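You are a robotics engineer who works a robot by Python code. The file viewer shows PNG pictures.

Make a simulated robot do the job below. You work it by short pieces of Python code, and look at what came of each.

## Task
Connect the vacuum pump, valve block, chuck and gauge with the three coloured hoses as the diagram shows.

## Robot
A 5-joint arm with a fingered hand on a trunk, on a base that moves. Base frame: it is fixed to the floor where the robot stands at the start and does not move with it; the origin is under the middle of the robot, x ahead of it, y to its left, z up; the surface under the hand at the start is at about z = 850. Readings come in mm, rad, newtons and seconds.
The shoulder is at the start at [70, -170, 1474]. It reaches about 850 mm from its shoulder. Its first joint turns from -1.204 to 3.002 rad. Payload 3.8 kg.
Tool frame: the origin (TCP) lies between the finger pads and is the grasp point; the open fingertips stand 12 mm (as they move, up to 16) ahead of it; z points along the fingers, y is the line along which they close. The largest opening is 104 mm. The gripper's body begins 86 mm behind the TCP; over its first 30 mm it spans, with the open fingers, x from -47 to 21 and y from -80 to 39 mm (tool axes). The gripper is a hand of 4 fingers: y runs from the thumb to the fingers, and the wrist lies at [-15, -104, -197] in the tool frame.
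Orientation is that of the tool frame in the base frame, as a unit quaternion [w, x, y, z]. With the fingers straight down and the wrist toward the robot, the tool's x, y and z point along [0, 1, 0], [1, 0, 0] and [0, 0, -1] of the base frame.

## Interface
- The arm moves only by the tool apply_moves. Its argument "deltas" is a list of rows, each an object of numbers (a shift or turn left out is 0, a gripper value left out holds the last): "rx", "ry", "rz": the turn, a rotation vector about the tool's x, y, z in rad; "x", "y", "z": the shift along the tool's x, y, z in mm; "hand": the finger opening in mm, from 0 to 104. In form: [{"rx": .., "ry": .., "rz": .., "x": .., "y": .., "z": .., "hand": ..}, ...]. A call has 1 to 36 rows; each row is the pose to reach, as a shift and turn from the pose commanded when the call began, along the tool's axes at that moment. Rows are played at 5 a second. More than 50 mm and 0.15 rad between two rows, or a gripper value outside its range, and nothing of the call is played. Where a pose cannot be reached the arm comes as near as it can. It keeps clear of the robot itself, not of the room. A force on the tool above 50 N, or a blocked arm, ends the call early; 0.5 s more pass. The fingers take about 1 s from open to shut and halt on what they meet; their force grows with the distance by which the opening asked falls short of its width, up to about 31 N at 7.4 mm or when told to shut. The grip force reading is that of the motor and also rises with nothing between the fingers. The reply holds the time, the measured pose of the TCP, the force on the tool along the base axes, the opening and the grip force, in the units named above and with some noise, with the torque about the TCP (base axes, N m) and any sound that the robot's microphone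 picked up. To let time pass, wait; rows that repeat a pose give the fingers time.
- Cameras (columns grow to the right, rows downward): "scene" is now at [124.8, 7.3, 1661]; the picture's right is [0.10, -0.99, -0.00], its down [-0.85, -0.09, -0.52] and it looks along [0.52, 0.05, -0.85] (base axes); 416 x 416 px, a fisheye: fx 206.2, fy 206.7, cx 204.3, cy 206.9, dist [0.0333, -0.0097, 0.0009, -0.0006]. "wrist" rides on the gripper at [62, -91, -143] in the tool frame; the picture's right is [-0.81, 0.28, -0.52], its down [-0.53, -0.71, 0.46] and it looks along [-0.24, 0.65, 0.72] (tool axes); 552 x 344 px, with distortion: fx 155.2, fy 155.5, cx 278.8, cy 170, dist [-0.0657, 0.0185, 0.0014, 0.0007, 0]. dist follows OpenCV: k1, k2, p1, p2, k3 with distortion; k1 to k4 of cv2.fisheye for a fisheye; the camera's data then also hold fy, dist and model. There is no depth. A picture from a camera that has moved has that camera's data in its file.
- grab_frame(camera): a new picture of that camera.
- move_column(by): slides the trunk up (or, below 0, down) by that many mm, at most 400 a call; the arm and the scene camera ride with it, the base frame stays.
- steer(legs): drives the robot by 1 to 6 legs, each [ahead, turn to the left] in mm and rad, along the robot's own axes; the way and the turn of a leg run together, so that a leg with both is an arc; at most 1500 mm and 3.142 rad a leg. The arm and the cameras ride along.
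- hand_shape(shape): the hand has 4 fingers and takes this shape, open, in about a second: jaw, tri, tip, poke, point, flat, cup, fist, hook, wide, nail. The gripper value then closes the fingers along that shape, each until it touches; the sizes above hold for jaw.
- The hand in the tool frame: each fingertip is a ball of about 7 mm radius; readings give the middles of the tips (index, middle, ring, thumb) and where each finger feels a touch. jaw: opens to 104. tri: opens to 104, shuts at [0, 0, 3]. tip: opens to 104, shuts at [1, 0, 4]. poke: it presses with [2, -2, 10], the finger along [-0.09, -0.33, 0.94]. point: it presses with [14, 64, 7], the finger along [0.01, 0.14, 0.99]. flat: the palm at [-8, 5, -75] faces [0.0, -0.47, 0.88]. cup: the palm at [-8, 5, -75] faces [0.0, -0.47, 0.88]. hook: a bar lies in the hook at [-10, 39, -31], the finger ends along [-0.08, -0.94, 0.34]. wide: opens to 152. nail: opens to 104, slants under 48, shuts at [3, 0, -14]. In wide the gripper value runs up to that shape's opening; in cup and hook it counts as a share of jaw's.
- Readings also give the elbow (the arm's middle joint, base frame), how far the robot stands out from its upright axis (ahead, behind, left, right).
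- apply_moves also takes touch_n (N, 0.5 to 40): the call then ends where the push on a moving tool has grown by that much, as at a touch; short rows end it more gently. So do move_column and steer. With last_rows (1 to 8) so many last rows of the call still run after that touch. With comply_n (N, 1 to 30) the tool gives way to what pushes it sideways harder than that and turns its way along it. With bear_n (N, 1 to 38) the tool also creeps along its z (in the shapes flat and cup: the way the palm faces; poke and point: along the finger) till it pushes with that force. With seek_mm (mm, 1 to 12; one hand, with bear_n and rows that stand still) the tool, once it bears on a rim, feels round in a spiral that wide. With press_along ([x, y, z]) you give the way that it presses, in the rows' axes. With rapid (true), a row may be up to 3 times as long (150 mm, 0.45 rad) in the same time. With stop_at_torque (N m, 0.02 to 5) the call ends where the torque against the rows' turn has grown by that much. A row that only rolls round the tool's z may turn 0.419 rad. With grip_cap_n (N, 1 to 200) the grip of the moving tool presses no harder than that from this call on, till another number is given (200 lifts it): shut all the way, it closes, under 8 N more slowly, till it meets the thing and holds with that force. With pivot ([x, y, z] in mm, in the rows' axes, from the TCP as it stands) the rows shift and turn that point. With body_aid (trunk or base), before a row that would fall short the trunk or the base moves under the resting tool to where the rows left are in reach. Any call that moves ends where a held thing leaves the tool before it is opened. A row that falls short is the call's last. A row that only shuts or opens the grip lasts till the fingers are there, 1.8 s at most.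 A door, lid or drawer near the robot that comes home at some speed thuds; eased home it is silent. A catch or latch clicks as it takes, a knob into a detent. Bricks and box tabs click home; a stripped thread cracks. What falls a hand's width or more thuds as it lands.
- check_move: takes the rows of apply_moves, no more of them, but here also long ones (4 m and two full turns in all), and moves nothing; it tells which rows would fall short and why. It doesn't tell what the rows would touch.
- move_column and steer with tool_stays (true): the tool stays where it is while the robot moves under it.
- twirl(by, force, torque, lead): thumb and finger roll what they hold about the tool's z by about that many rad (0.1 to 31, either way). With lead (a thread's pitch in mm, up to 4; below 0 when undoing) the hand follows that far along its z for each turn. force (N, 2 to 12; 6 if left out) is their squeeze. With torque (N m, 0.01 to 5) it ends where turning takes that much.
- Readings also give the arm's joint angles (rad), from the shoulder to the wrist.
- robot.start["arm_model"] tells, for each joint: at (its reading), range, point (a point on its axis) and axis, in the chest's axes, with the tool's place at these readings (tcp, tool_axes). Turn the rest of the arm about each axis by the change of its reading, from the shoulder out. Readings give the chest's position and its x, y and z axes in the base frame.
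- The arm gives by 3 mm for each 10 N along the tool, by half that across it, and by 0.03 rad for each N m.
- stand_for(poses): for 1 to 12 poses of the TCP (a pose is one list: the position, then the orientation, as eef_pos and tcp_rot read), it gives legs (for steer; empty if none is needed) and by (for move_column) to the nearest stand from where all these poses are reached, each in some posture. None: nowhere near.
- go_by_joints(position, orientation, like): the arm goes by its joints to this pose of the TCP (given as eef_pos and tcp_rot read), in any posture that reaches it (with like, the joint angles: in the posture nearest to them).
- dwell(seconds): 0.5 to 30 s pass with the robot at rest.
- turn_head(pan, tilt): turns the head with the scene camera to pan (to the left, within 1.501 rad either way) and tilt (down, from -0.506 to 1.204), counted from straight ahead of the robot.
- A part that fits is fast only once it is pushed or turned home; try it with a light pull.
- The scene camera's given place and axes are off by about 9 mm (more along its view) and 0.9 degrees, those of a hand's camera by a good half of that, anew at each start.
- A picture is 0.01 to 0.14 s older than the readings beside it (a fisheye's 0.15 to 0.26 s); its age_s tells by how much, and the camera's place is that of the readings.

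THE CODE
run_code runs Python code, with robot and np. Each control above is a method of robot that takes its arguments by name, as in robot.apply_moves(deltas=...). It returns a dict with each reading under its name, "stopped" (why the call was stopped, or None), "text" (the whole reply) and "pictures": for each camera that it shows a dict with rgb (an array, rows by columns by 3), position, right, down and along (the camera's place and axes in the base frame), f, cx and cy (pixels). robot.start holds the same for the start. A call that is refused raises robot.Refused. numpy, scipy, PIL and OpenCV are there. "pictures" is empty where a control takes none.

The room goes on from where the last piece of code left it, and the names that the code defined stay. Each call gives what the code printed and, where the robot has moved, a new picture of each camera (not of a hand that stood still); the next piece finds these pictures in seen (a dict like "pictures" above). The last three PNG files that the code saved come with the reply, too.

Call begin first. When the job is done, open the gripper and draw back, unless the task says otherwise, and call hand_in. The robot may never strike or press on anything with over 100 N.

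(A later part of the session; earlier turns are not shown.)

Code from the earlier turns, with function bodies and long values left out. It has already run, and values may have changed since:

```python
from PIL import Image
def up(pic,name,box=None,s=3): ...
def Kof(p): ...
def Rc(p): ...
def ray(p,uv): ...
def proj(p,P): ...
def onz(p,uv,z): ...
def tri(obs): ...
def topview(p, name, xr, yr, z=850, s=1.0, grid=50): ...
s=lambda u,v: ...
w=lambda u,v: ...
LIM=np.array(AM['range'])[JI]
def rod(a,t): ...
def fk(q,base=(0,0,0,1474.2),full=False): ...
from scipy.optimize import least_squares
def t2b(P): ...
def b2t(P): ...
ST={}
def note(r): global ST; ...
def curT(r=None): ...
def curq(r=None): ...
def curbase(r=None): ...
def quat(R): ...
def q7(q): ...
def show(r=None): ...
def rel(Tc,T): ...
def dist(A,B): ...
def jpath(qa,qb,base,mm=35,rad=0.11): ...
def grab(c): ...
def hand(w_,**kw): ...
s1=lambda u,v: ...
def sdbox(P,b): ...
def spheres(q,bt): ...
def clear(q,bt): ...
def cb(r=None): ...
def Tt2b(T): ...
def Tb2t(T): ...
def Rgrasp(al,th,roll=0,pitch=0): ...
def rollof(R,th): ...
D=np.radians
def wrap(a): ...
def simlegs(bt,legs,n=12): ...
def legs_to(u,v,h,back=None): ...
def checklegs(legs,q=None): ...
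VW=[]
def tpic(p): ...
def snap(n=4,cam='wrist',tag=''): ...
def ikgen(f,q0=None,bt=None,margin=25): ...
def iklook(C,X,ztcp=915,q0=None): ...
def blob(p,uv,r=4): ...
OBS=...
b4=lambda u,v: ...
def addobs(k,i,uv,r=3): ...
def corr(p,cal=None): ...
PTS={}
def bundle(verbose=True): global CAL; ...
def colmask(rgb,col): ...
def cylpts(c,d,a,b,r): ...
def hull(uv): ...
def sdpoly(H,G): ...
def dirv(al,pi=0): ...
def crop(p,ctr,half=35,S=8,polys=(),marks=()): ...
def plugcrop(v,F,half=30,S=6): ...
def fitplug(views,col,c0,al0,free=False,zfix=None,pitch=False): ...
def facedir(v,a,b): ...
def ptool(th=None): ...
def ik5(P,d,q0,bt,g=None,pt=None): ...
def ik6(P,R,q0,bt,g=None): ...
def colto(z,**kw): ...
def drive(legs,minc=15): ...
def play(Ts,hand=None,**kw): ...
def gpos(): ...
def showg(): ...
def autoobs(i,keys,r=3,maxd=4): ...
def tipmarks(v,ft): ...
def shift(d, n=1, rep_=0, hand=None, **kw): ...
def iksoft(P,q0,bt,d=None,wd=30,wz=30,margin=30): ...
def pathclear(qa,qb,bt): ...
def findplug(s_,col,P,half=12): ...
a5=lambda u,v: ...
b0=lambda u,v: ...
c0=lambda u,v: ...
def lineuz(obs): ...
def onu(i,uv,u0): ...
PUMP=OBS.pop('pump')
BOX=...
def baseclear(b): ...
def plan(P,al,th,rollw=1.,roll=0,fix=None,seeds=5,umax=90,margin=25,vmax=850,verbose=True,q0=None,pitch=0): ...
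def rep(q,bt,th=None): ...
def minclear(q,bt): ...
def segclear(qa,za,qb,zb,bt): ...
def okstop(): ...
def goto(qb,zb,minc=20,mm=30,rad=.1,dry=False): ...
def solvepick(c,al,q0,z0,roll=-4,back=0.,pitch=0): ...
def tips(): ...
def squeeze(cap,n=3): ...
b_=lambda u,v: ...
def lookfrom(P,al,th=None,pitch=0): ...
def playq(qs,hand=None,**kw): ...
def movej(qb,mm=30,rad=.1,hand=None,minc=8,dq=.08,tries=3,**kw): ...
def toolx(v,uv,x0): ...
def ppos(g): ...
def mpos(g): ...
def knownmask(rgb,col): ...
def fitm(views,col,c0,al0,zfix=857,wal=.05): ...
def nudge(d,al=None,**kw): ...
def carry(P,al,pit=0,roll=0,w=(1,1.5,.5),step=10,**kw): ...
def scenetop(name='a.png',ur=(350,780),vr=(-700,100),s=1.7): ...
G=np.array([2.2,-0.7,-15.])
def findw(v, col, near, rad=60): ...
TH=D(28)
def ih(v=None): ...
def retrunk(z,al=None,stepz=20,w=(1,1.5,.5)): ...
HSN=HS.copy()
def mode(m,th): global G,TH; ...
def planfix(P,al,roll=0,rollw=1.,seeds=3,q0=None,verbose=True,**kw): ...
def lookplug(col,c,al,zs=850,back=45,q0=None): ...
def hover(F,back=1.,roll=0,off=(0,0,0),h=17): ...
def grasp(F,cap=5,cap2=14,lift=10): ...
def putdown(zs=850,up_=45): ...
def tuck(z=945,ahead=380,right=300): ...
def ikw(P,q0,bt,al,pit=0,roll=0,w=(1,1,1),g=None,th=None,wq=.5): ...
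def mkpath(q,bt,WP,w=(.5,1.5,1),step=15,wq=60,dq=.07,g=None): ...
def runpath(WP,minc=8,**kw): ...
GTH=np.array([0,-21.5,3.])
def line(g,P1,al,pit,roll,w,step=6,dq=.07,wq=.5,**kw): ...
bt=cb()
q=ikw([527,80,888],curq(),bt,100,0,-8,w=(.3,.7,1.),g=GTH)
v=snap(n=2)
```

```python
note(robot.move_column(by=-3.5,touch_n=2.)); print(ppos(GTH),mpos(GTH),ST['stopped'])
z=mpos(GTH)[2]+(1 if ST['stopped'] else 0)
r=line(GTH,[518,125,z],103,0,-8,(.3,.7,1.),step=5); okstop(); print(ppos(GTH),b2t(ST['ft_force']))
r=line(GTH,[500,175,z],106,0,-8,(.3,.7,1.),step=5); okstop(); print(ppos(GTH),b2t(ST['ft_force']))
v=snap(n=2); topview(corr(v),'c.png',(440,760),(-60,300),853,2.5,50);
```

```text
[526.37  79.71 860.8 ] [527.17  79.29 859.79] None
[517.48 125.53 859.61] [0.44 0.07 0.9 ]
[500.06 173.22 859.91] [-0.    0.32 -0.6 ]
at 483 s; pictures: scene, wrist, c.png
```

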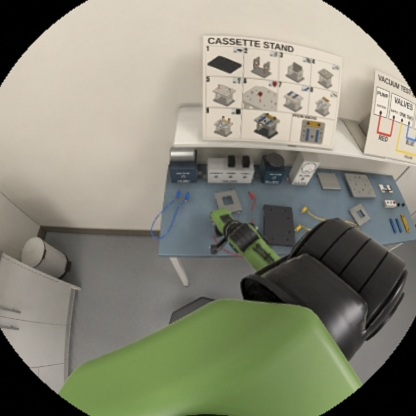

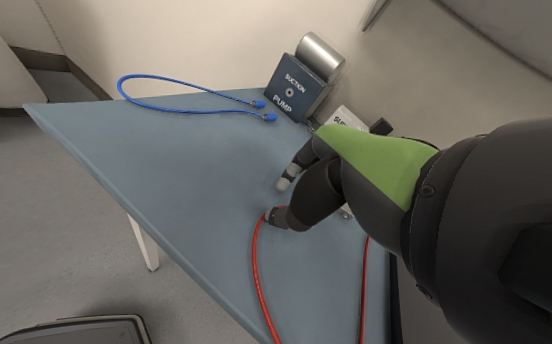

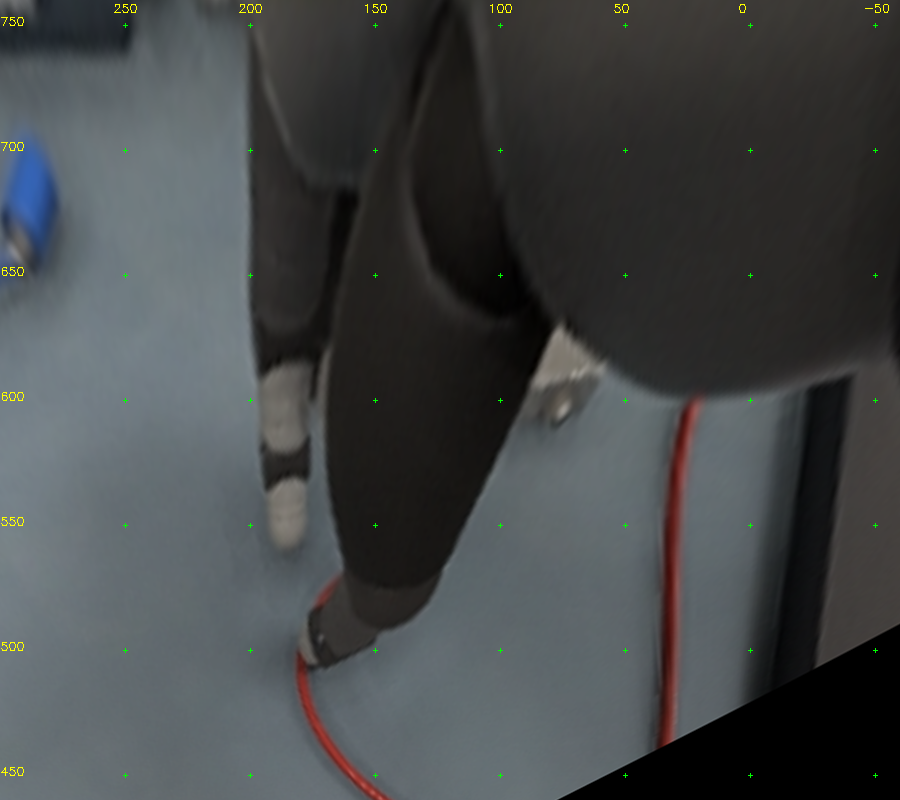

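```python
r=line(GTH,[495,215,z],109,0,-8,(.3,.7,1.),step=5); okstop(); print(ppos(GTH),b2t(ST['ft_force']))
r=line(GTH,[495,208,z+35],109,0,-8,(.3,.7,1.),step=8); okstop()
bt=cb(); q=ikw([520,70,915],curq(),bt,80,10,0,w=(.3,.7,1.),g=GTH); rep(q,bt); assert movej(q); okstop()
v=snap(n=2); topview(corr(v),'c.png',(400,760),(-60,340),853,2.3,50); im=scenetop('a.png',(380,800),(-350,420),1.4)
```

```text
[494.44 216.13 859.85] [0.4  0.61 0.4 ]
  q [-0.63  0.83  2.17 -1.    1.53] z 1380 G [540.44  65.18 915.2 ] al,pit,roll [76.2  10.34 -1.5 ] {}
at 490 s; pictures: scene, wrist, c.png, a.png
```

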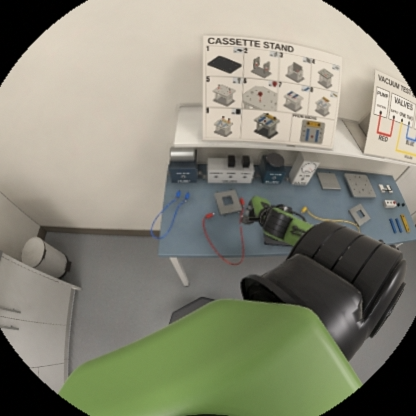

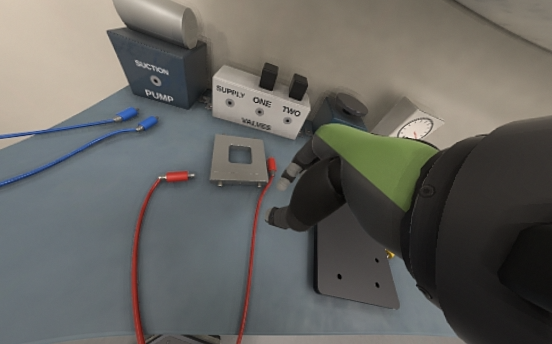

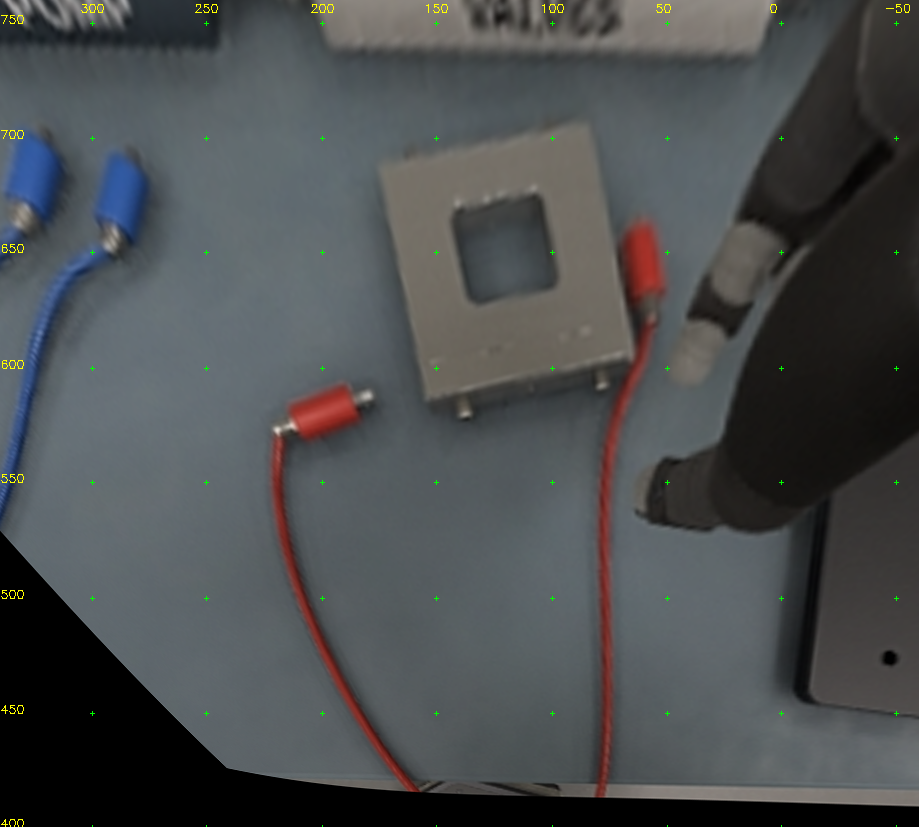

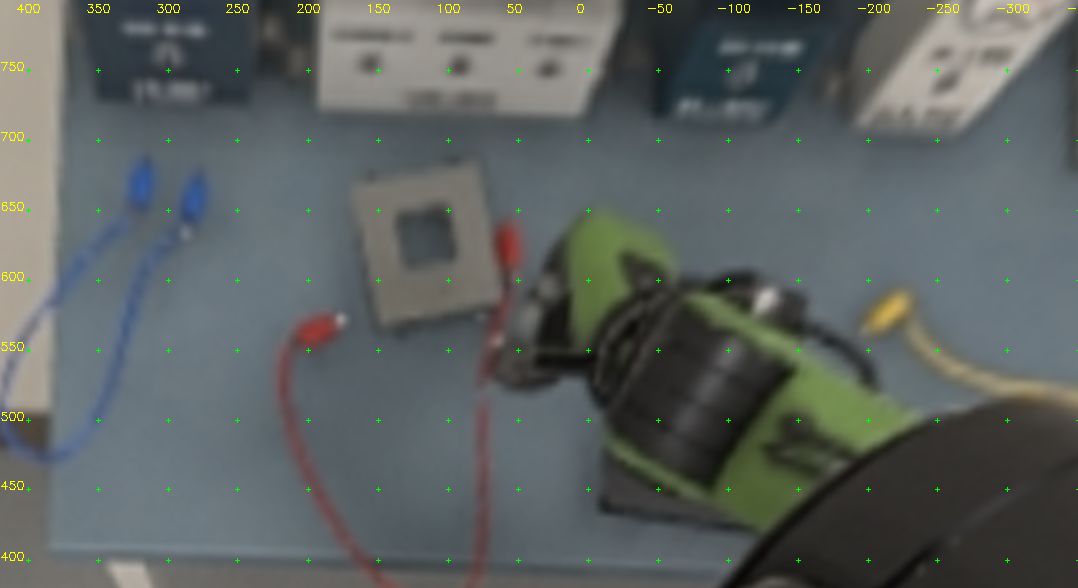

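```python
GIX=np.array([-.3,19.7,3.1])
bt=cb(); q=curq()
for P,al in [([570,98,890],95),([570,98,861],95),([575,35,861],90)]:
    q=ikw(P,q,bt,al,0,8,w=(.3,.7,1.),g=GIX); rep(q,bt)
q=ikw([570,98,890],curq(),bt,95,0,8,w=(.3,.7,1.),g=GIX); assert movej(q); okstop()
assert line(GIX,[570,98,865],95,0,8,(.3,.7,1.),step=5,touch_n=4.); okstop(); print(ppos(GIX),mpos(GIX))
note(robot.move_column(by=float(860.3-ppos(GIX)[2]),touch_n=2.)); print(ppos(GIX),mpos(GIX),ST['stopped'])
v=snap(n=2); up(v,'b.png',(150,80,400,290),4)
```

```text
q [-0.29  0.47  2.07 -1.4   0.93] z 1380 G [550.3  102.3  891.41] al,pit,roll [79.51 -4.89  4.9 ] {'table': 57}
  q [-0.3   0.45  1.98 -1.28  0.9 ] z 1380 G [550.19 101.67 862.58] al,pit,roll [81.34 -4.28  5.36] {'table': 28}
  q [-0.4   0.6   1.97 -1.23  1.15] z 1380 G [555.86  41.47 861.59] al,pit,roll [72.94 -4.78  2.56] {'table': 26}
[568.1   96.67 863.59] [569.71  96.73 864.89]
[569.52  97.85 861.16] [569.41  97.01 861.37] None
at 495 s; pictures: scene, wrist, b.png
```

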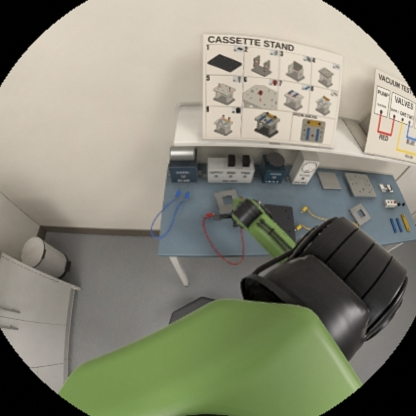

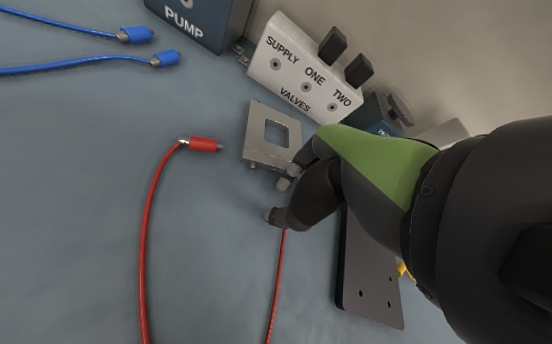

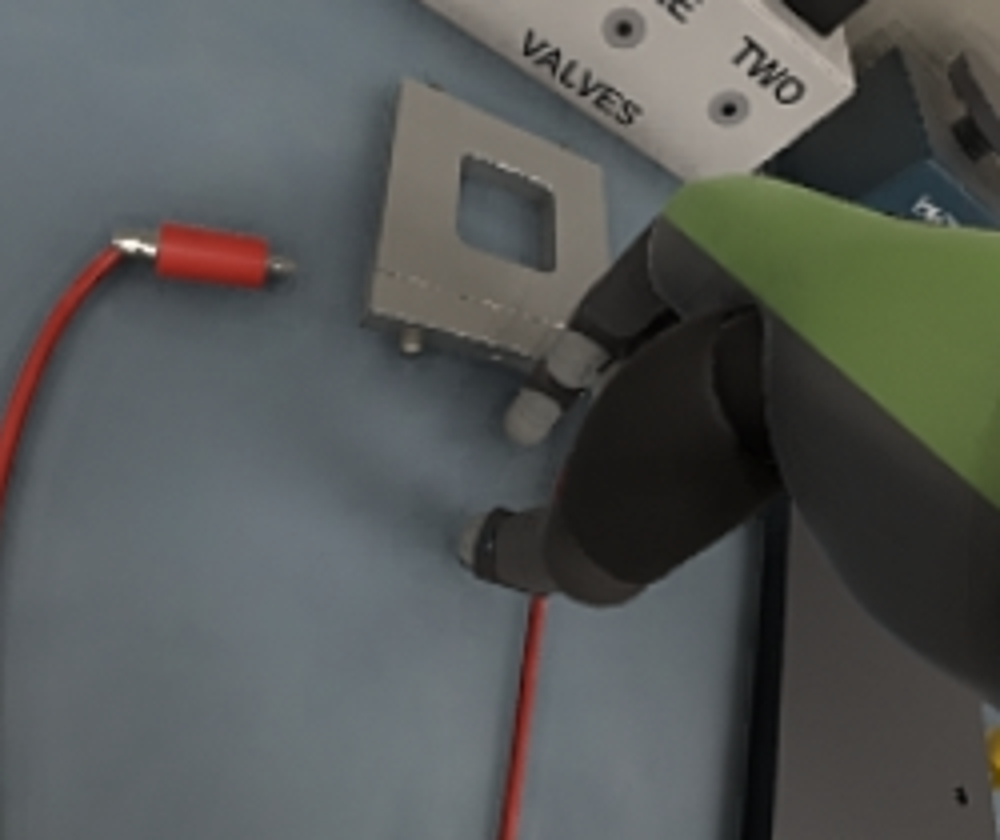

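```python
note(robot.move_column(by=-2.,touch_n=1.5)); print(ppos(GIX),mpos(GIX),ST['stopped'])
z=mpos(GIX)[2]+(1 if ST['stopped'] else 0)
r=line(GIX,[575,70,z],80,-4,7,(.2,.5,1.),step=5); okstop(); print(ppos(GIX),b2t(ST['ft_force']))
r=line(GIX,[585,25,z],72,-4,7,(.2,.5,1.),step=5); okstop(); print(ppos(GIX),b2t(ST['ft_force']))
r=line(GIX,[583,30,z+35],72,-4,4,(.2,.5,1.),step=8); okstop()
bt=cb(); q=ikw([540,-20,920],curq(),bt,65,10,0,w=(.3,.7,1.),g=GTH); rep(q,bt); assert movej(q); okstop()
v=snap(n=2); topview(corr(v),'c.png',(400,760),(-60,340),853,2.3,50); im=scenetop('a.png',(350,800),(-350,420),1.4)
```

```text
[568.48  98.23 860.34] [568.89  98.22 859.68] the force on the tool changed by as much as was asked; the commanded pose is now the measured one
[575.09  67.84 859.14] [ 0.06  0.19 -0.2 ]
[584.6   25.7  860.27] [-0.16 -0.16 -0.6 ]
  q [-0.92  1.32  2.1  -0.96  2.26] z 1376 G [558.69 -29.57 919.5 ] al,pit,roll [62.05  8.62  0.43] {}
at 505 s; pictures: scene, wrist, c.png, a.png
```

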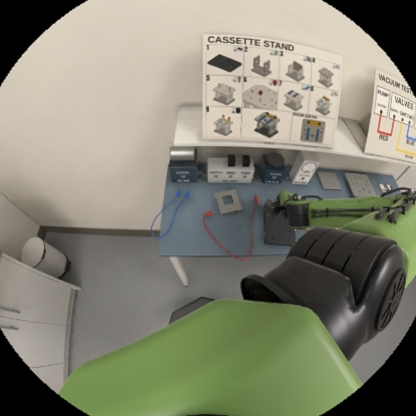

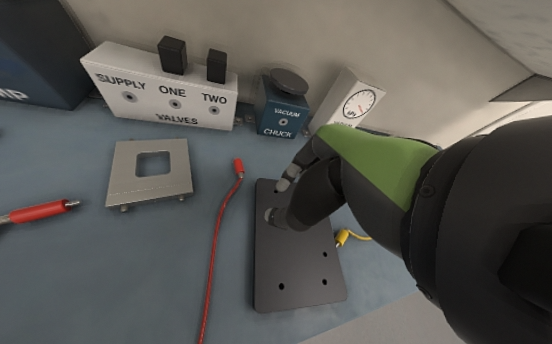

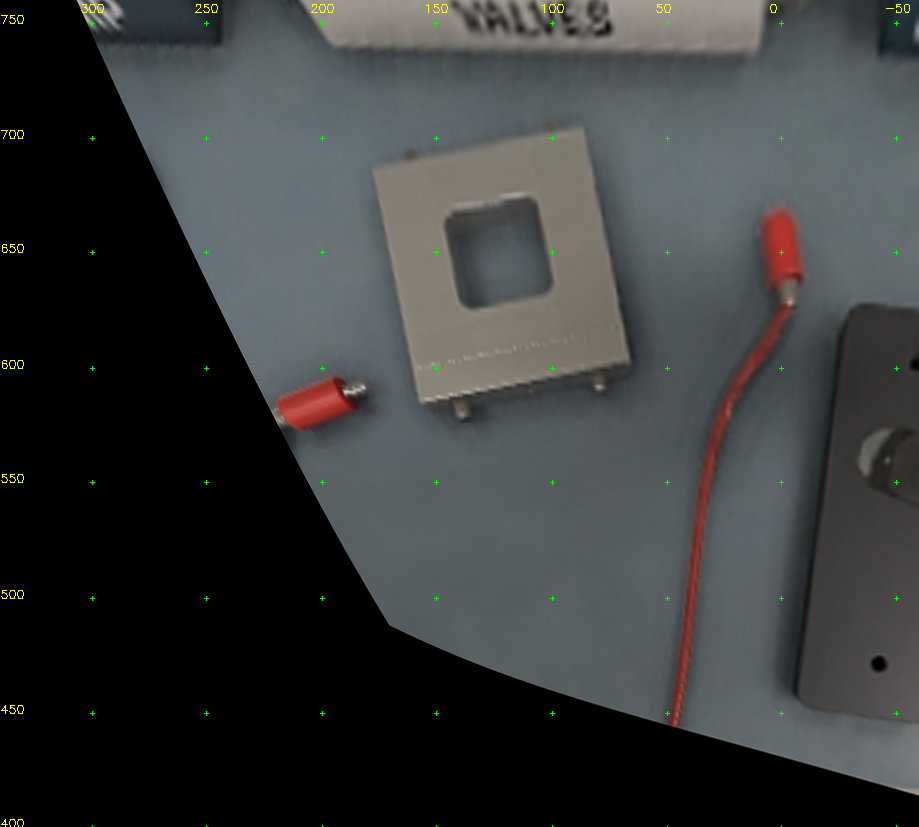

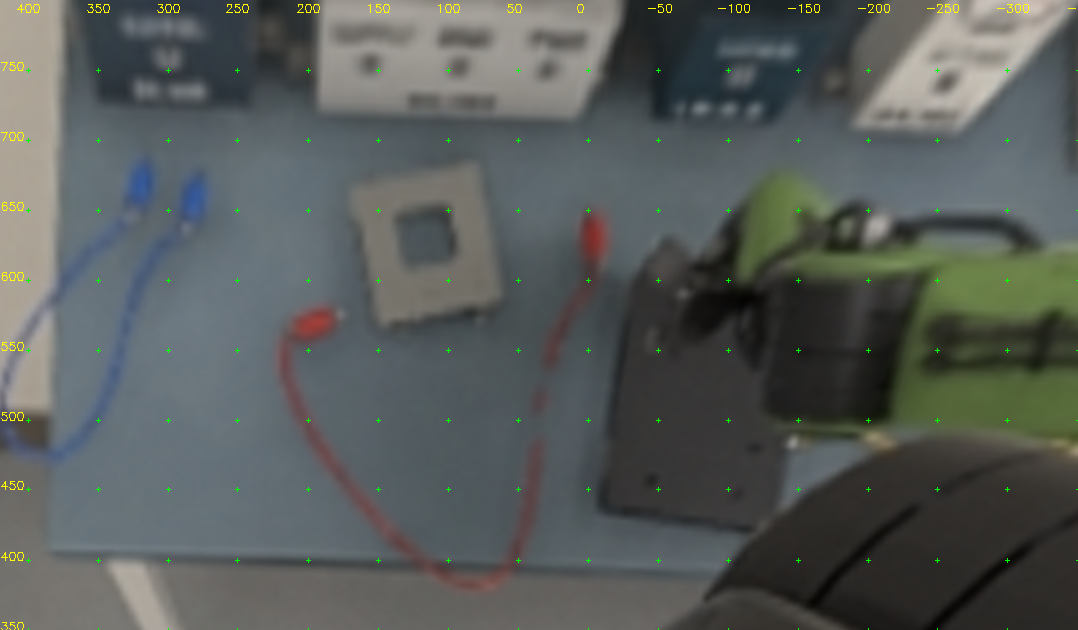

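```python
mode('nail',28); hand(24); tips()
def planN(PS,seeds=6,umax=90,margin=25,vmax=850,fix=None,verbose=2,seed=1,zlo=1150):
    # PS: list of (P,al,rollw)
    rng=np.random.default_rng(seed); pt=ptool(); fix=fix or {}; N=len(PS); Rs=[Rgrasp(a,TH,0,0) for _,a,_ in PS]
    def res(x):
        r=[]
        for i,(P,al,rw) in enumerate(PS):
            q=x[3+6*i:8+6*i]; bt=np.array([x[0]*500,x[1]*500,x[2],x[8+6*i]*500]); T,S=spheres(q,bt); Rd=Rs[i]
            r+=[(T[:3,:3]@G+T[:3,3]-P),(T[:3,:3]@pt-Rd@pt)*300,(T[:3,1]-Rd[:,1])*rw*100]
            for k,b in BOX.items():
                d=sdbox(S[:,:3],b)-S[:,3]; m=np.full(len(d),float(margin))
                if k!='shelf': m[6:10]=-10; m[4:6]=-5
                r.append(np.maximum(m-d,0)*.5)
            r.append([max(bt[3]-1420,0),max(zlo-bt[3],0)])
            r.append(np.maximum(LIM[:,0]+[.25,.3,.4,.35,.45]-q,0)*50); r.append(np.maximum(q-LIM[:,1]+[.2,.3,.3,.3,.45],0)*50)
            r.append([(q[2]-1.4)*2,q[3]*1])
            if i: r.append((q-x[3+6*(i-1):8+6*(i-1)])*2); r.append([(x[8+6*i]-x[8+6*(i-1)])*10])
        bc=baseclear(bt); r.append([max(35-bc['leg'],0),max(25-bc['cab'],0),max(bt[0]-(umax+max(0,bt[1]-500)*.6),0),max(bt[1]-vmax,0),(bt[2]-.2)*2])
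        r.append([(bt[k]-v)*(300 if k==2 else 1) for k,v in fix.items()])
        return np.concatenate(r)
    out=[]
    for s in range(seeds):
        q=np.array([rng.uniform(-.5,.6),rng.uniform(0.3,1.5),rng.uniform(1,1.8),rng.uniform(-1,.3),rng.uniform(.5,2.3)])
        x=np.r_[fix.get(0,50)/500,fix.get(1,np.mean([p[0][1] for p in PS])+450)/500,fix.get(2,rng.uniform(-.2,.5)),np.tile(np.r_[q,1320/500],N)]
        o=least_squares(res,x,max_nfev=35)
        if not any(np.abs(o.x-a[1]).max()<.15 for a in out): out.append((o.cost,o.x))
    out.sort(key=lambda a:a[0]); R=[]
    for j,(c,x) in enumerate(out):
        sol=[(x[3+6*i:8+6*i],np.array([x[0]*500,x[1]*500,x[2],x[8+6*i]*500])) for i in range(N)]; R.append((c,sol))
        if j<verbose:
            print('c%.1f base %.0f %.0f %.1f'%(c,x[0]*500,x[1]*500,np.degrees(x[2])))
            for q,bt in sol: rep(q,bt)
    return R
import time; t0=time.time()
print(LIM)
R=planN([(np.array([650,0,859.]),D(9),1.),(np.array([695,164,895.]),0.,.1),(np.array([723,164,895.]),0.,.1)],seeds=5,verbose=3); print(time.time()-t0)
```

```text
w 23.7 gf 0.0 tips [[2.2, 18.8, -14.3], [-8.9, -4.7, -46.4], [1.6, -20.2, -15.1]] touch None
[[-1.15  2.97]
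 [-0.4   2.57]
 [ 0.03  2.51]
 [-2.01  2.01]
 [-3.    3.  ]]
c4.5 base 86 476 29.5
  q [-0.31  0.84  0.97 -0.62  2.38] z 1420 G [649.98   0.03 859.02] al,pit,roll [ 9.    0.02 -0.22] {'table': 5}
  q [-0.12  0.71  1.38 -1.23  2.38] z 1410 G [695.   163.96 895.04] al,pit,roll [0.   0.01 5.56] {'table': 38, 'shelf': 50, 'inst': 34, 'lever': 52, 'pump': 50, 'motor': 48, 'brk': 48}
  q [-0.03  0.72  1.34 -1.26  2.31] z 1389 G [722.99 163.97 895.06] al,pit,roll [0.   0.01 4.38] {'table': 38, 'shelf': 42, 'inst': 6, 'lever': 24, 'pump': 27, 'motor': 27, 'brk': 34}
c5.2 base 90 497 24.4
  q [-0.18  0.8   0.9  -0.58  2.22] z 1420 G [649.99   0.04 858.98] al,pit,roll [ 9.    0.01 -0.19] {'table': 5}
  q [-0.05  0.68  1.38 -1.21  2.27] z 1403 G [695.01 163.97 895.  ] al,pit,roll [ 0.   -0.    7.09] {'table': 37, 'shelf': 48, 'inst': 34, 'lever': 52, 'pump': 50, 'motor': 50, 'brk': 47}
  q [ 0.04  0.69  1.35 -1.26  2.2 ] z 1377 G [723.   163.98 895.01] al,pit,roll [ 0.   -0.    5.89] {'table': 37, 'shelf': 40, 'inst': 6, 'lever': 24, 'pump': 28, 'motor': 29, 'brk': 33}
11.573161125183105
at 509 s; pictures: scene, wrist
```

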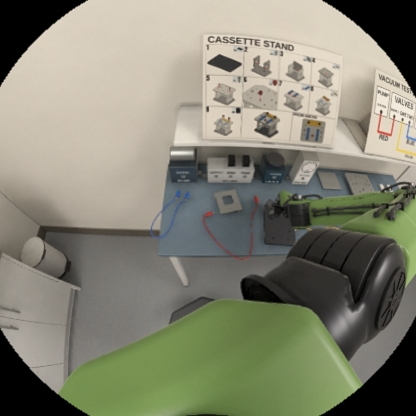

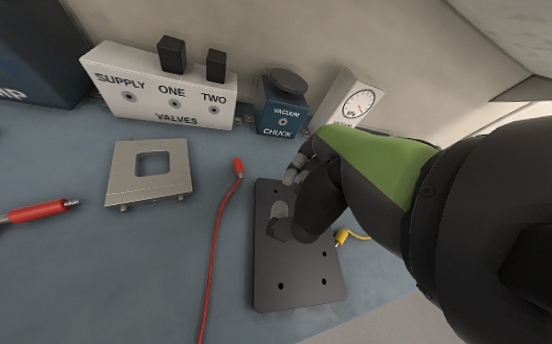

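```python
PS=[(np.array([650,0,859.]),D(9),1.),(np.array([695,164,895.]),0.,.1),(np.array([723,164,895.]),0.,.1)]
R=planN(PS,seeds=3,verbose=1,fix={0:75,1:500,2:D(22)})
tuck(z=960)
legs=legs_to(75,500,D(22)); print(legs,checklegs(legs))
```

```text
c6.1 base 75 500 22.0
  q [-0.05  0.77  0.83 -0.57  2.09] z 1417 G [649.97   0.06 858.99] al,pit,roll [ 8.99  0.01 -0.22] {'table': 5}
  q [ 0.05  0.65  1.34 -1.22  2.18] z 1391 G [695.01 163.97 895.  ] al,pit,roll [ 0.   -0.    8.18] {'table': 36, 'shelf': 47, 'inst': 34, 'lever': 52, 'pump': 51, 'motor': 51, 'brk': 47}
  q [ 0.14  0.66  1.31 -1.27  2.11] z 1362 G [722.99 163.98 895.01] al,pit,roll [ 0.   -0.    7.22] {'table': 37, 'shelf': 38, 'inst': 6, 'lever': 24, 'pump': 29, 'motor': 31, 'brk': 33}
  q [-0.53  0.68  2.21 -0.95  1.55] z 1376 G [552.72 129.2  960.  ] al,pit,roll [73.37  0.33 -1.89] {}
[[0, 1.0474066697035882], [298.82669789304623, 0], [0, -1.183102742765314]] {'table': 108, 'shelf': 113, 'wall': 236, 'inst': 134, 'gauge': 318, 'lever': 148, 'disc': 211, 'pump': 132, 'motor': 140, 'brk': 152, 'leg': 24, 'cab': 365, 'edge': 64}
at 511 s; pictures: scene, wrist
```

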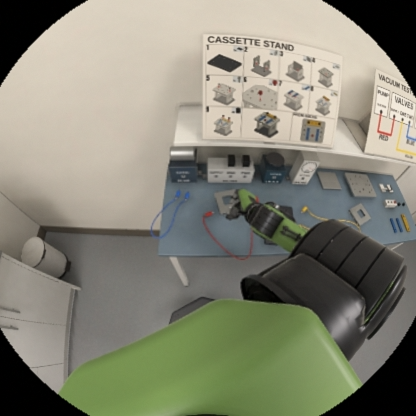

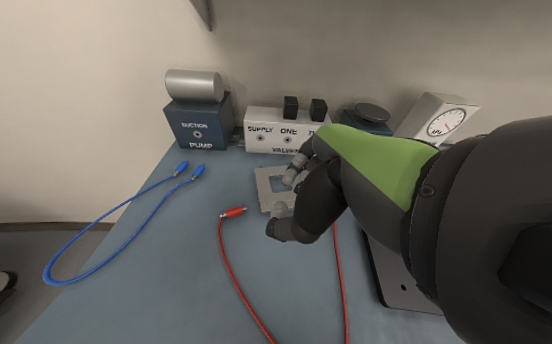

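```python
r=drive(legs); show(); okstop()
note(robot.turn_head(pan=-0.75,tilt=1.0))
o=planfix([650,0,859],D(9),q0=R[0][1][0][0])
```

```text
t 519.0 stop: None | tcp(t) [539.4 361.  946.7] F(t) [-0.02 -0.73  0.7 ] M [0.02 0.03 0.03] w 23.7 gf 0.1 | q [-0.53  0.68  2.22 -0.96  1.55] base(t) [ 73.9  493.56] hd 21.9 z 1376.4
  c2.4 q [-0.1   0.8   0.96 -0.66  2.13] base 74 493 22 z1400 al,pit,roll [ 8.98  0.05 -1.04] {'table': 5}
at 520 s; pictures: scene, wrist
```

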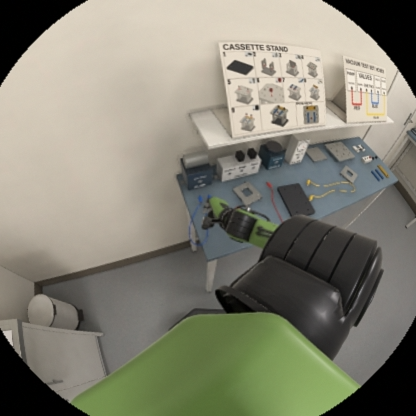

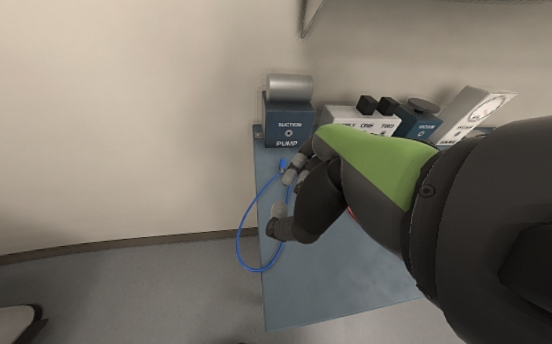

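```python
bt=cb(); qI,e=ik5(np.array([690,164,895.]),dirv(0),R[0][1][1][0],bt); rep(qI,bt); print(e)
qa=ikw([640,230,935],qI,bt,5,0,5,w=(1,1,.2)); rep(qa,bt)
goto(qa,bt[3]); note(robot.dwell(seconds=.5)); v1=snap(tag='sup1'); i1=len(VW)-1
qb=ikw([660,164,905],qI,bt,0,0,5,w=(3,3,.1)); assert movej(qb); okstop(); note(robot.dwell(seconds=.5)); v2=snap(tag='sup2')
assert movej(qI,mm=15); okstop(); note(robot.dwell(seconds=.5)); v3=snap(tag='sup3'); showg()
ims=[crop(corr(v),proj(corr(v),PTS['sup']),40,5,marks=[proj(corr(v),PTS['sup'])]) for v in (v1,v2,v3)]
Image.fromarray(np.hstack(ims)).save('a.png'); up(v1,'b.png',s=2); up(v3,'c.png',s=2); print(i1)
```

```text
q [ 0.03  0.66  1.41 -1.28  2.18] z 1376 G [690. 164. 895.] al,pit,roll [0.   0.   7.71] {'table': 36, 'shelf': 50, 'inst': 39, 'lever': 57, 'pump': 55, 'motor': 54, 'brk': 51}
5.818819110481941e-13
  q [-0.11  0.64  1.81 -1.5   2.2 ] z 1376 G [640. 230. 935.] al,pit,roll [ 5.05 -0.06  8.91] {'shelf': 35}
goto: clearance 35, 2 steps
t 527.1 stop: None | tcp(t) [695.98 166.03 880.6 ] F(t) [-0.53  1.32  0.2 ] M [-0.02 -0.02  0.02] w 23.7 gf 0.0 | q [ 0.04  0.66  1.41 -1.29  2.18] base(t) [ 73.81 493.27] hd 21.9 z 1376.4
   G [690.91 164.88 894.86] al,pit,roll [-0.29 -0.13  7.51]
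105
at 527 s; pictures: scene, wrist, a.png, b.png, c.png
```

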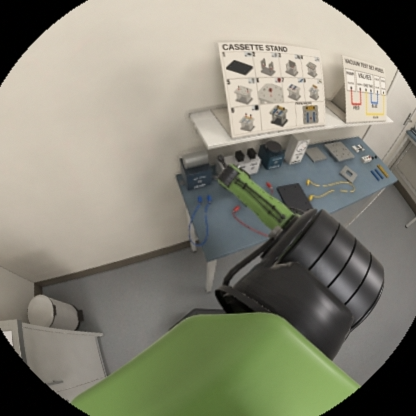

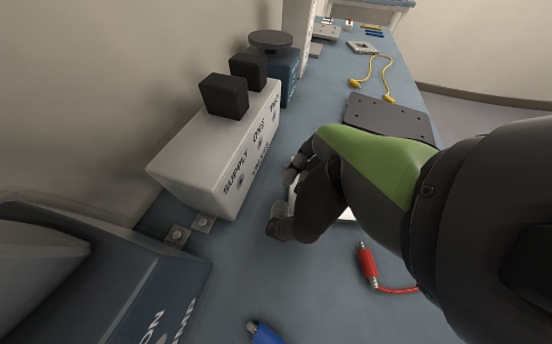

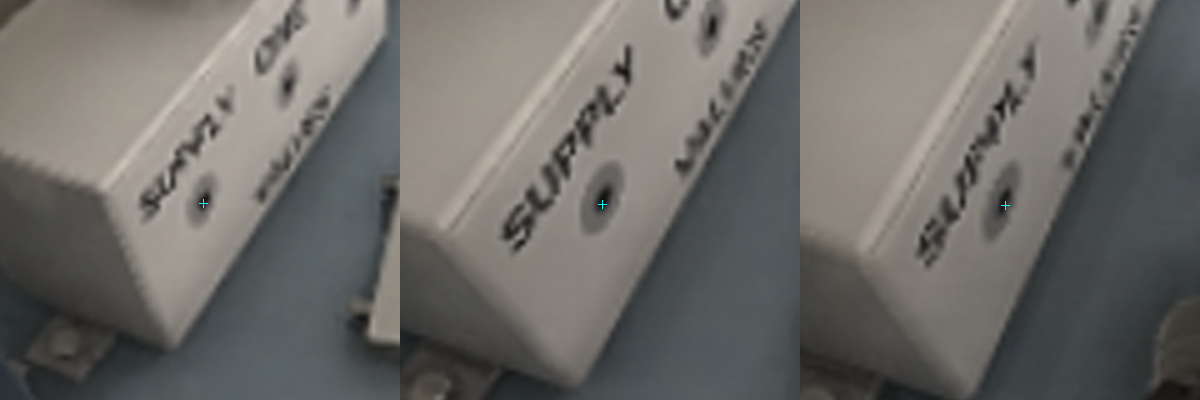

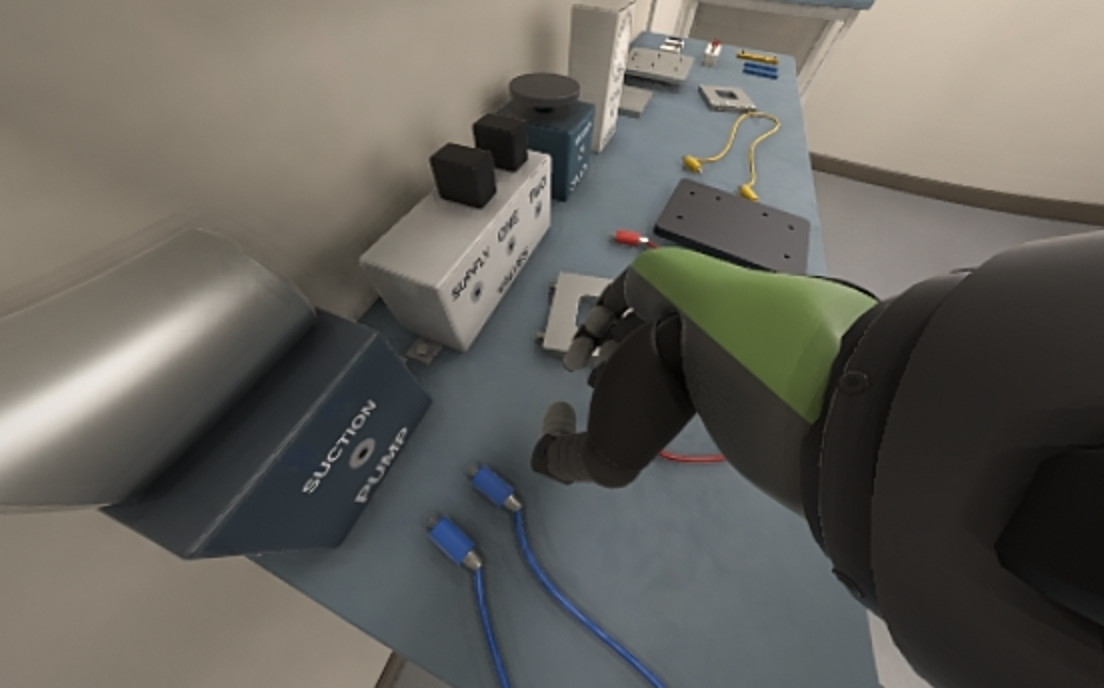

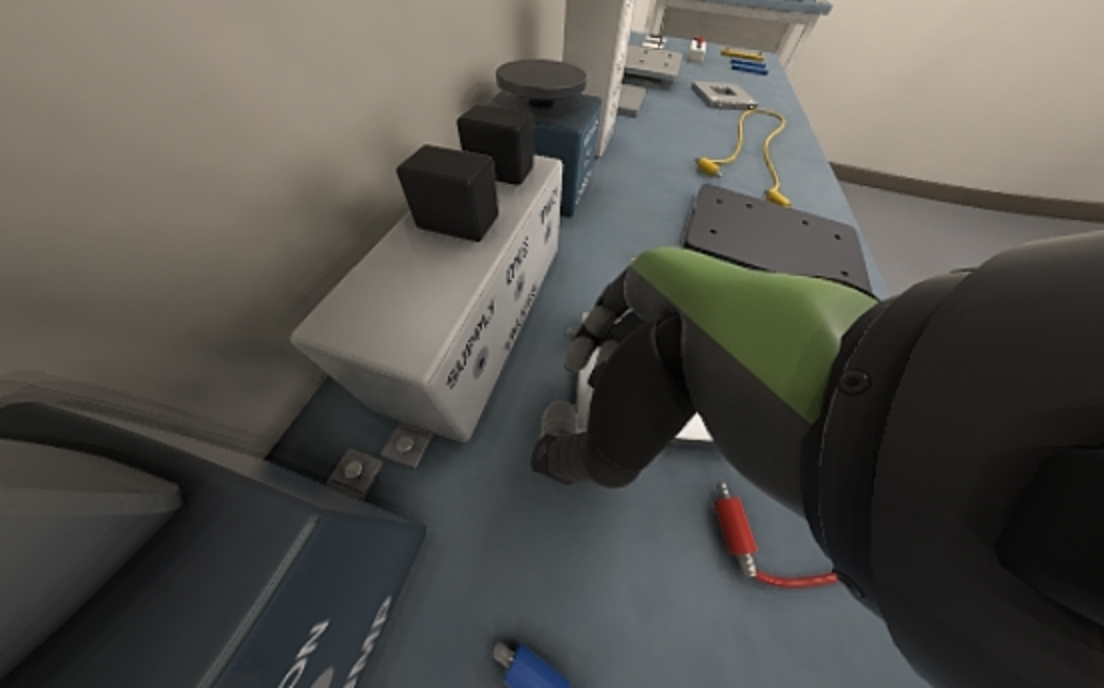

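```python
for k in ['sup','one']:
    ob=[(corr(v),blob(v,proj(corr(v),PTS[k]),3)) for v in (v1,v2,v3)]; print(k,tri(ob))
    for p,uv in ob:
        d=ray(p,uv); o=p['position']; print('   on z895',onz(p,uv,895))
OBS['pump']=list(PUMP)+[(i1,blob(v1,(181,227),3))]
print(tri([(corr(VW[i]),uv) for i,uv in OBS['pump']]))
for i in (i1,i1+1,i1+2): autoobs(i,['sup','one'])
bundle()
assert movej(qb,mm=15); okstop()
F=lookplug('red',np.array([650,0.]),D(9),q0=R[0][1][0][0])
Image.fromarray(plugcrop(F['v'],F,40,8)).save('a.png')
```

```text
sup (array([740.3 , 162.69, 893.46]), [array([0., 0.]), array([-0.2,  0.2]), array([ 0.1, -0.3])])
   on z895 [739.45 163.68 895.  ]
   on z895 [739.4  163.15 895.  ]
   on z895 [739.75 163.76 895.  ]
one (array([739.82, 101.74, 892.88]), [array([-0. ,  0.1]), array([-0.1,  0.1]), array([ 0.1, -0.3])])
   on z895 [738.69 103.59 895.  ]
   on z895 [738.61 103.25 895.  ]
   on z895 [739.03 104.19 895.  ]
(array([742.5 , 300.26, 893.11]), [array([0.5, 0. ]), array([0.1, 0.3])])
  obs sup 105 [-0.02 -0.56]
  obs one 105 [-0.67 -0.31]
  obs sup 106 [ 0.18 -1.06]
  obs one 106 [-0.74 -0.53]
  obs sup 107 [-0.33 -0.75]
  obs one 107 [-1.4  -0.14]
CAL [-0.81  2.78  1.84  0.4   1.28 -0.05] sd [0.29 0.33 0.34 0.13 0.06 0.07] rms 0.5155565731490973
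gauge [ 731.57 -224.    895.12] [(0, [0.3, 0.3]), (1, [-0.3, -0.4]), (2, [-0.8, 0.7]), (3, [0.0, -0.2]), (6, [-0.5, -0.2]), (7, [0.5, -0.2]), (20, [0.6, 0.1])]
chuck [735.02 -86.49 894.4 ] [(0, [0.3, 0.3]), (3, [-0.6, -0.4]), (4, [-0.3, 0.8]), (6, [-0.2, -0.7]), (7, [0.2, -0.3]), (32, [0.6, -0.2])]
two [734.25  43.32 896.  ] [(0, [-0.0, 0.3]), (5, [1.0, -0.7]), (4, [-1.3, 0.0]), (19, [-0.1, -0.1]), (20, [0.9, -0.5]), (21, [-0.4, 0.4]), (22, [0.5, 0.4]), (32, [0.0, -0.1])]
one [738.2  103.73 894.68] [(0, [-0.1, 0.2]), (5, [0.3, -0.9]), (4, [-0.1, 1.2]), (19, [-0.1, -0.5]), (20, [0.2, 0.1]), (22, [0.6, 0.2]), (32, [-0.0, -0.5]), (105, [0.0, 0.1]), (106, [-0.1, 0.4]), (107, [0.5, -0.1])]
sup [739.31 163.35 894.47] [(0, [0.1, 0.3]), (5, [0.3, -0.7]), (19, [-0.1, -0.3]), (22, [0.6, 0.3]), (105, [0.0, 0.0]), (106, [-0.2, 0.4]), (107, [0.3, -0.0])]
h1 [596.29 -54.33 863.84] [(0, [-0.1, 0.3]), (4, [0.4, 0.1]), (5, [-0.0, -1.8]), (19, [-0.1, -0.6]), (32, [0.2, 0.2]), (31, [-1.1, 0.6])]
h2 [ 588.26 -114.24  863.78] [(0, [0.1, 0.3]), (4, [-0.8, 0.1]), (5, [0.4, -1.6]), (19, [-0.5, 0.2]), (21, [-0.1, 0.6])]
h3 [ 552.36 -117.08  867.91] [(0, [-0.2, -0.2]), (4, [-0.1, 0.0]), (19, [-0.4, 1.2]), (20, [1.4, -0.6]), (21, [-0.3, 0.6])]
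pump [742.31 299.81 893.24] [(5, [0.0, -0.0]), (105, [0.0, 0.1])]
  c2.4 q [-0.1   0.8   0.96 -0.66  2.13] base 74 493 22 z1400 al,pit,roll [ 8.98  0.05 -1.03] {'table': 5}
goto: clearance 34, 4 steps
found [(array([648.,  -1., 857.]), 7, 391.5)]
{'c': array([647.49,  -0.75, 857.  ]), 'al': 0.1413519262541843, 'L': 25.0, 'r': 7.0, 'pitch': 0.0, 'rms': 0.085} 8.098868800409216
at 535 s; pictures: scene, wrist, a.png
```

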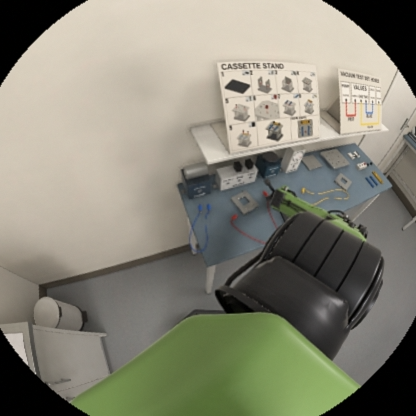

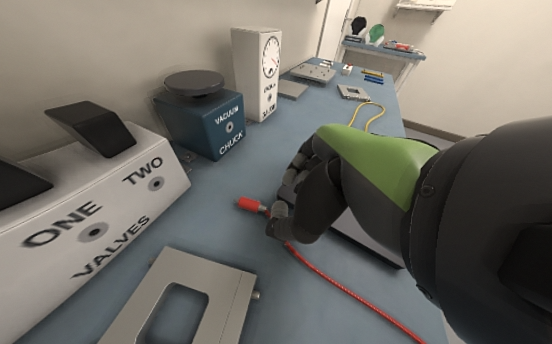

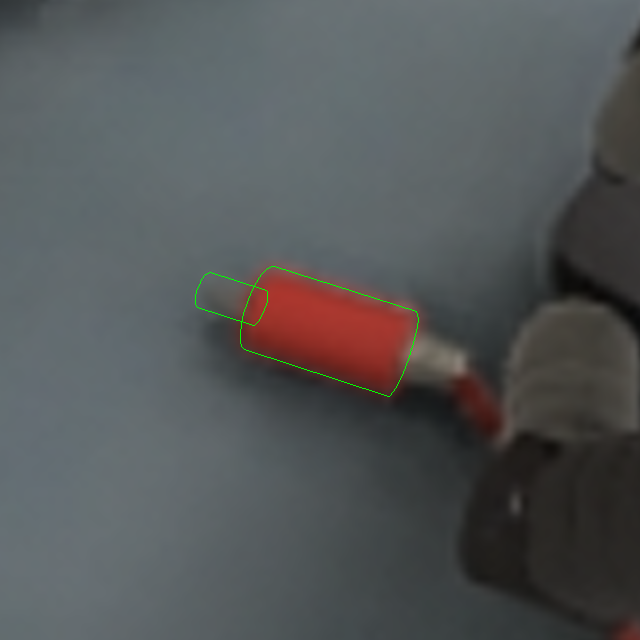

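```python
F=hover(F); showg()
```

```text
q [-0.07  0.78  0.89 -0.61  2.12] z 1414 G [646.5   -0.89 859.  ] al,pit,roll [8.1 0.  0. ] {'table': 5}
goto: clearance 43, 2 steps
hover fit [646.95   0.28 857.  ] 8.3 0.128 d [-0.85  1.48  0.  ]
t 538.3 stop: None | tcp(t) [651.93  -1.28 862.6 ] F(t) [ 0.23 -0.28  0.1 ] M [ 0.01  0.01 -0.01] w 23.7 gf 0.0 | q [-0.06  0.77  0.87 -0.6   2.11] base(t) [ 73.57 494.19] hd 21.9 z 1435.8
   G [646.8   -1.35 876.88] al,pit,roll [ 8.05 -0.06  0.17]
at 538 s; pictures: scene, wrist, a.png
```

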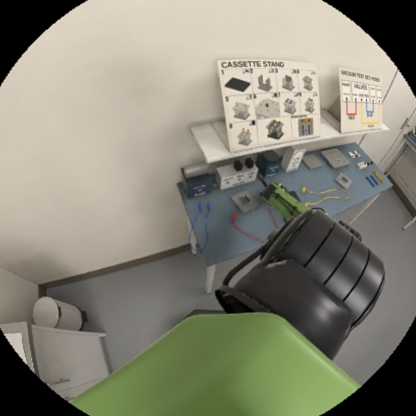

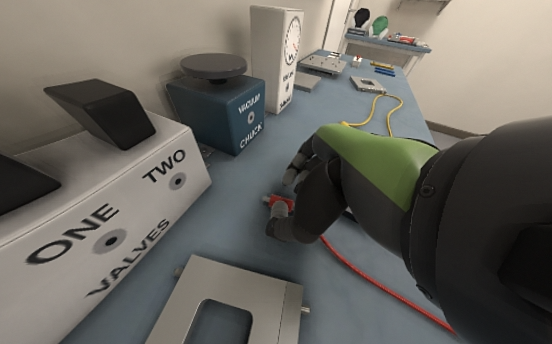

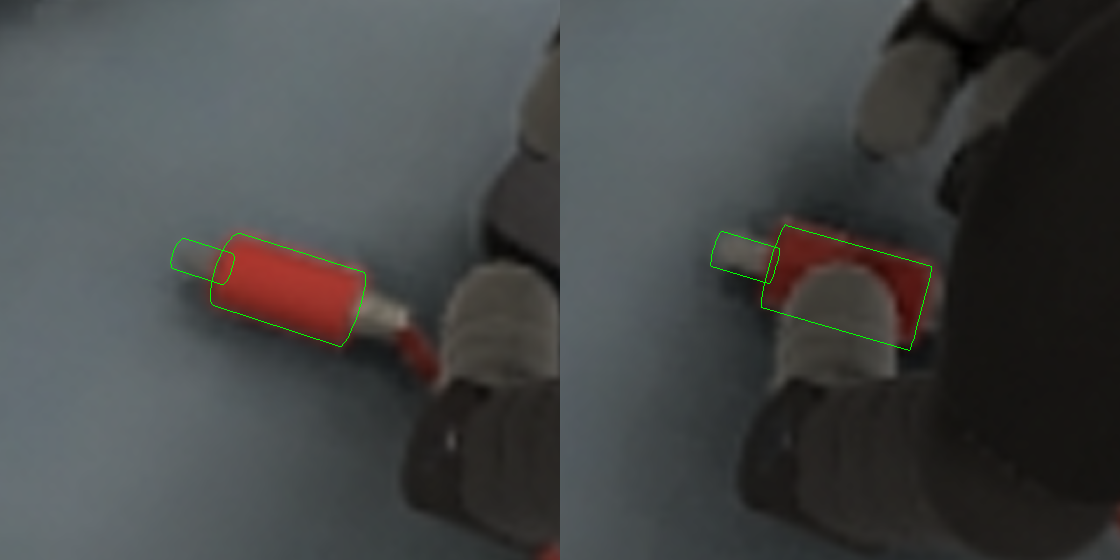

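```python
grasp(F)
```

```text
t 540.3 stop: the force on the tool changed by as much as was asked; the commanded pose is now the measured one | tcp(t) [649.38  -0.06 855.3 ] F(t) [ 0.19 -0.06  0.6 ] M [-0.02  0.05 -0.03] w 23.7 gf 0.1 | q [-0.08  0.78  0.9  -0.62  2.12] base(t) [ 74.57 492.72] hd 21.9 z 1424.4
   G [644.26  -0.09 869.59] al,pit,roll [ 8.13 -0.09  0.04]
   w 23.7 gf 0.1 tips [[2.2, 18.8, -14.3], [-8.9, -4.7, -46.4], [1.6, -20.2, -15.1]] touch [None, None, [-33.6, 23.7, -27.8], None]
Traceback (most recent call last):
  File "code107", line 1, in <module>
    grasp(F)
    ~~~~~^^^
  File "code73", line 22, in grasp
    assert gpos()[2]<F['zs']+12,'stopped high'
           ^^^^^^^^^^^^^^^^^^^^
AssertionError: stopped high
at 540 s; pictures: scene, wrist
```

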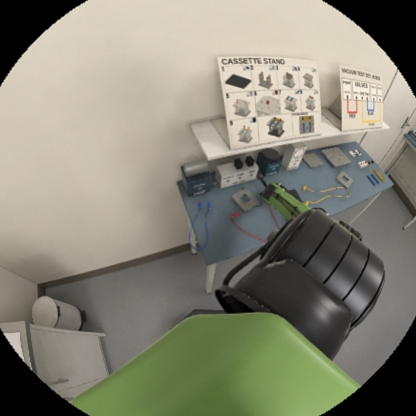

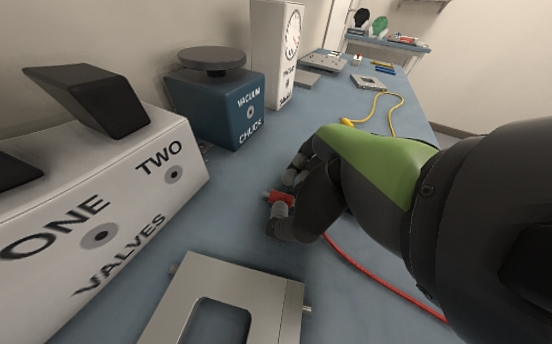

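```python
note(robot.move_column(by=12.)); okstop()
bt=cb(); c=F['c2'].copy(); c[2]=859
for pit in (-10,-15,-20):
    qg,zg,e=ik6(c,Rgrasp(F['al'],TH,0,D(pit)),curq(),bt); b=bt.copy(); b[3]=zg; rep(qg,b); T=fk(qg,b); print(e,T[:3,:3]@np.array([-33.6,23.7,-27.8])+T[:3,3])
print(HSN)
```

```text
q [ 0.19  0.7   0.54 -0.58  1.83] z 1449 G [646.95   0.28 859.  ] al,pit,roll [  8.1 -10.    0. ] {'table': 8}
4.656594281070345e-13 [612.76 -29.23 860.11]
  q [ 0.28  0.69  0.43 -0.62  1.72] z 1450 G [646.95   0.28 859.  ] al,pit,roll [  8.1 -15.    0. ] {'table': 8}
6.537476016289845e-13 [613.   -29.19 863.42]
  q [ 0.34  0.69  0.39 -0.69  1.63] z 1444 G [646.95   0.28 859.  ] al,pit,roll [  8.1 -20.   -0. ] {'table': 9, 'lever': 55}
2.411645240328167e-13 [613.52 -29.12 866.69]
[[  62.  -91. -143.   24.]
 [  40.  -85. -160.   20.]
 [ -15. -104. -197.   50.]
 [ -13.  -70. -152.   42.]
 [ -12.  -30. -110.   42.]
 [ -12.   15.  -85.   36.]
 [   5.   35.  -50.   17.]
 [ -25.   35.  -50.   20.]
 [   0.  -45.  -60.   22.]
 [   0.  -35.  -30.   13.]]
at 541 s; pictures: scene, wrist
```

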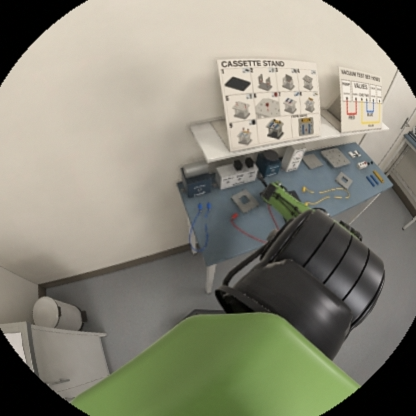

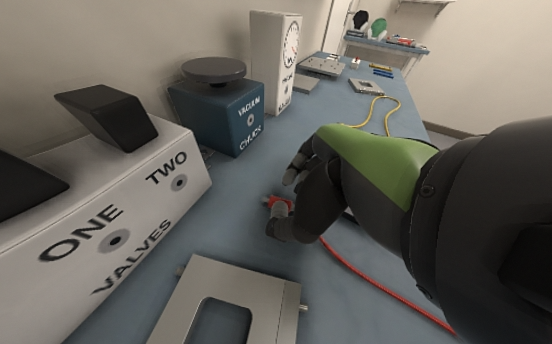

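```python
bt=cb(); q=ikw([647,-1,881],curq(),bt,8,-15,0,w=(1,1,.3)); rep(q,bt)
assert movej(q,minc=3); okstop()
note(robot.move_column(by=-15.,touch_n=3.)); 
if not ST['stopped']: note(robot.move_column(by=-7.,touch_n=2.))
showg(); tips(); A=[ih()]
Image.fromarray(np.hstack(A)).save('b.png')
```

```text
q [ 0.08  0.75  0.82 -0.84  1.82] z 1435 G [647.  -1. 881.] al,pit,roll [  7.92 -14.95  -4.39] {'table': 28}
t 545.1 stop: the force on the tool changed by as much as was asked; the commanded pose is now the measured one | tcp(t) [650.59  -2.85 844.  ] F(t) [-0.72 -0.3   2.3 ] M [ 0.05 -0.01  0.01] w 23.7 gf 0.0 | q [ 0.09  0.74  0.79 -0.83  1.81] base(t) [ 74.51 492.84] hd 21.9 z 1416.9
   G [649.1   -1.34 859.03] al,pit,roll [  7.92 -14.96  -4.05]
   w 23.7 gf 0.0 tips [[2.2, 18.8, -14.3], [-8.9, -4.7, -46.4], [1.6, -20.2, -15.1]] touch [None, None, None, [-1.6, -22.3, -8.0]]
at 545 s; pictures: scene, wrist, b.png
```

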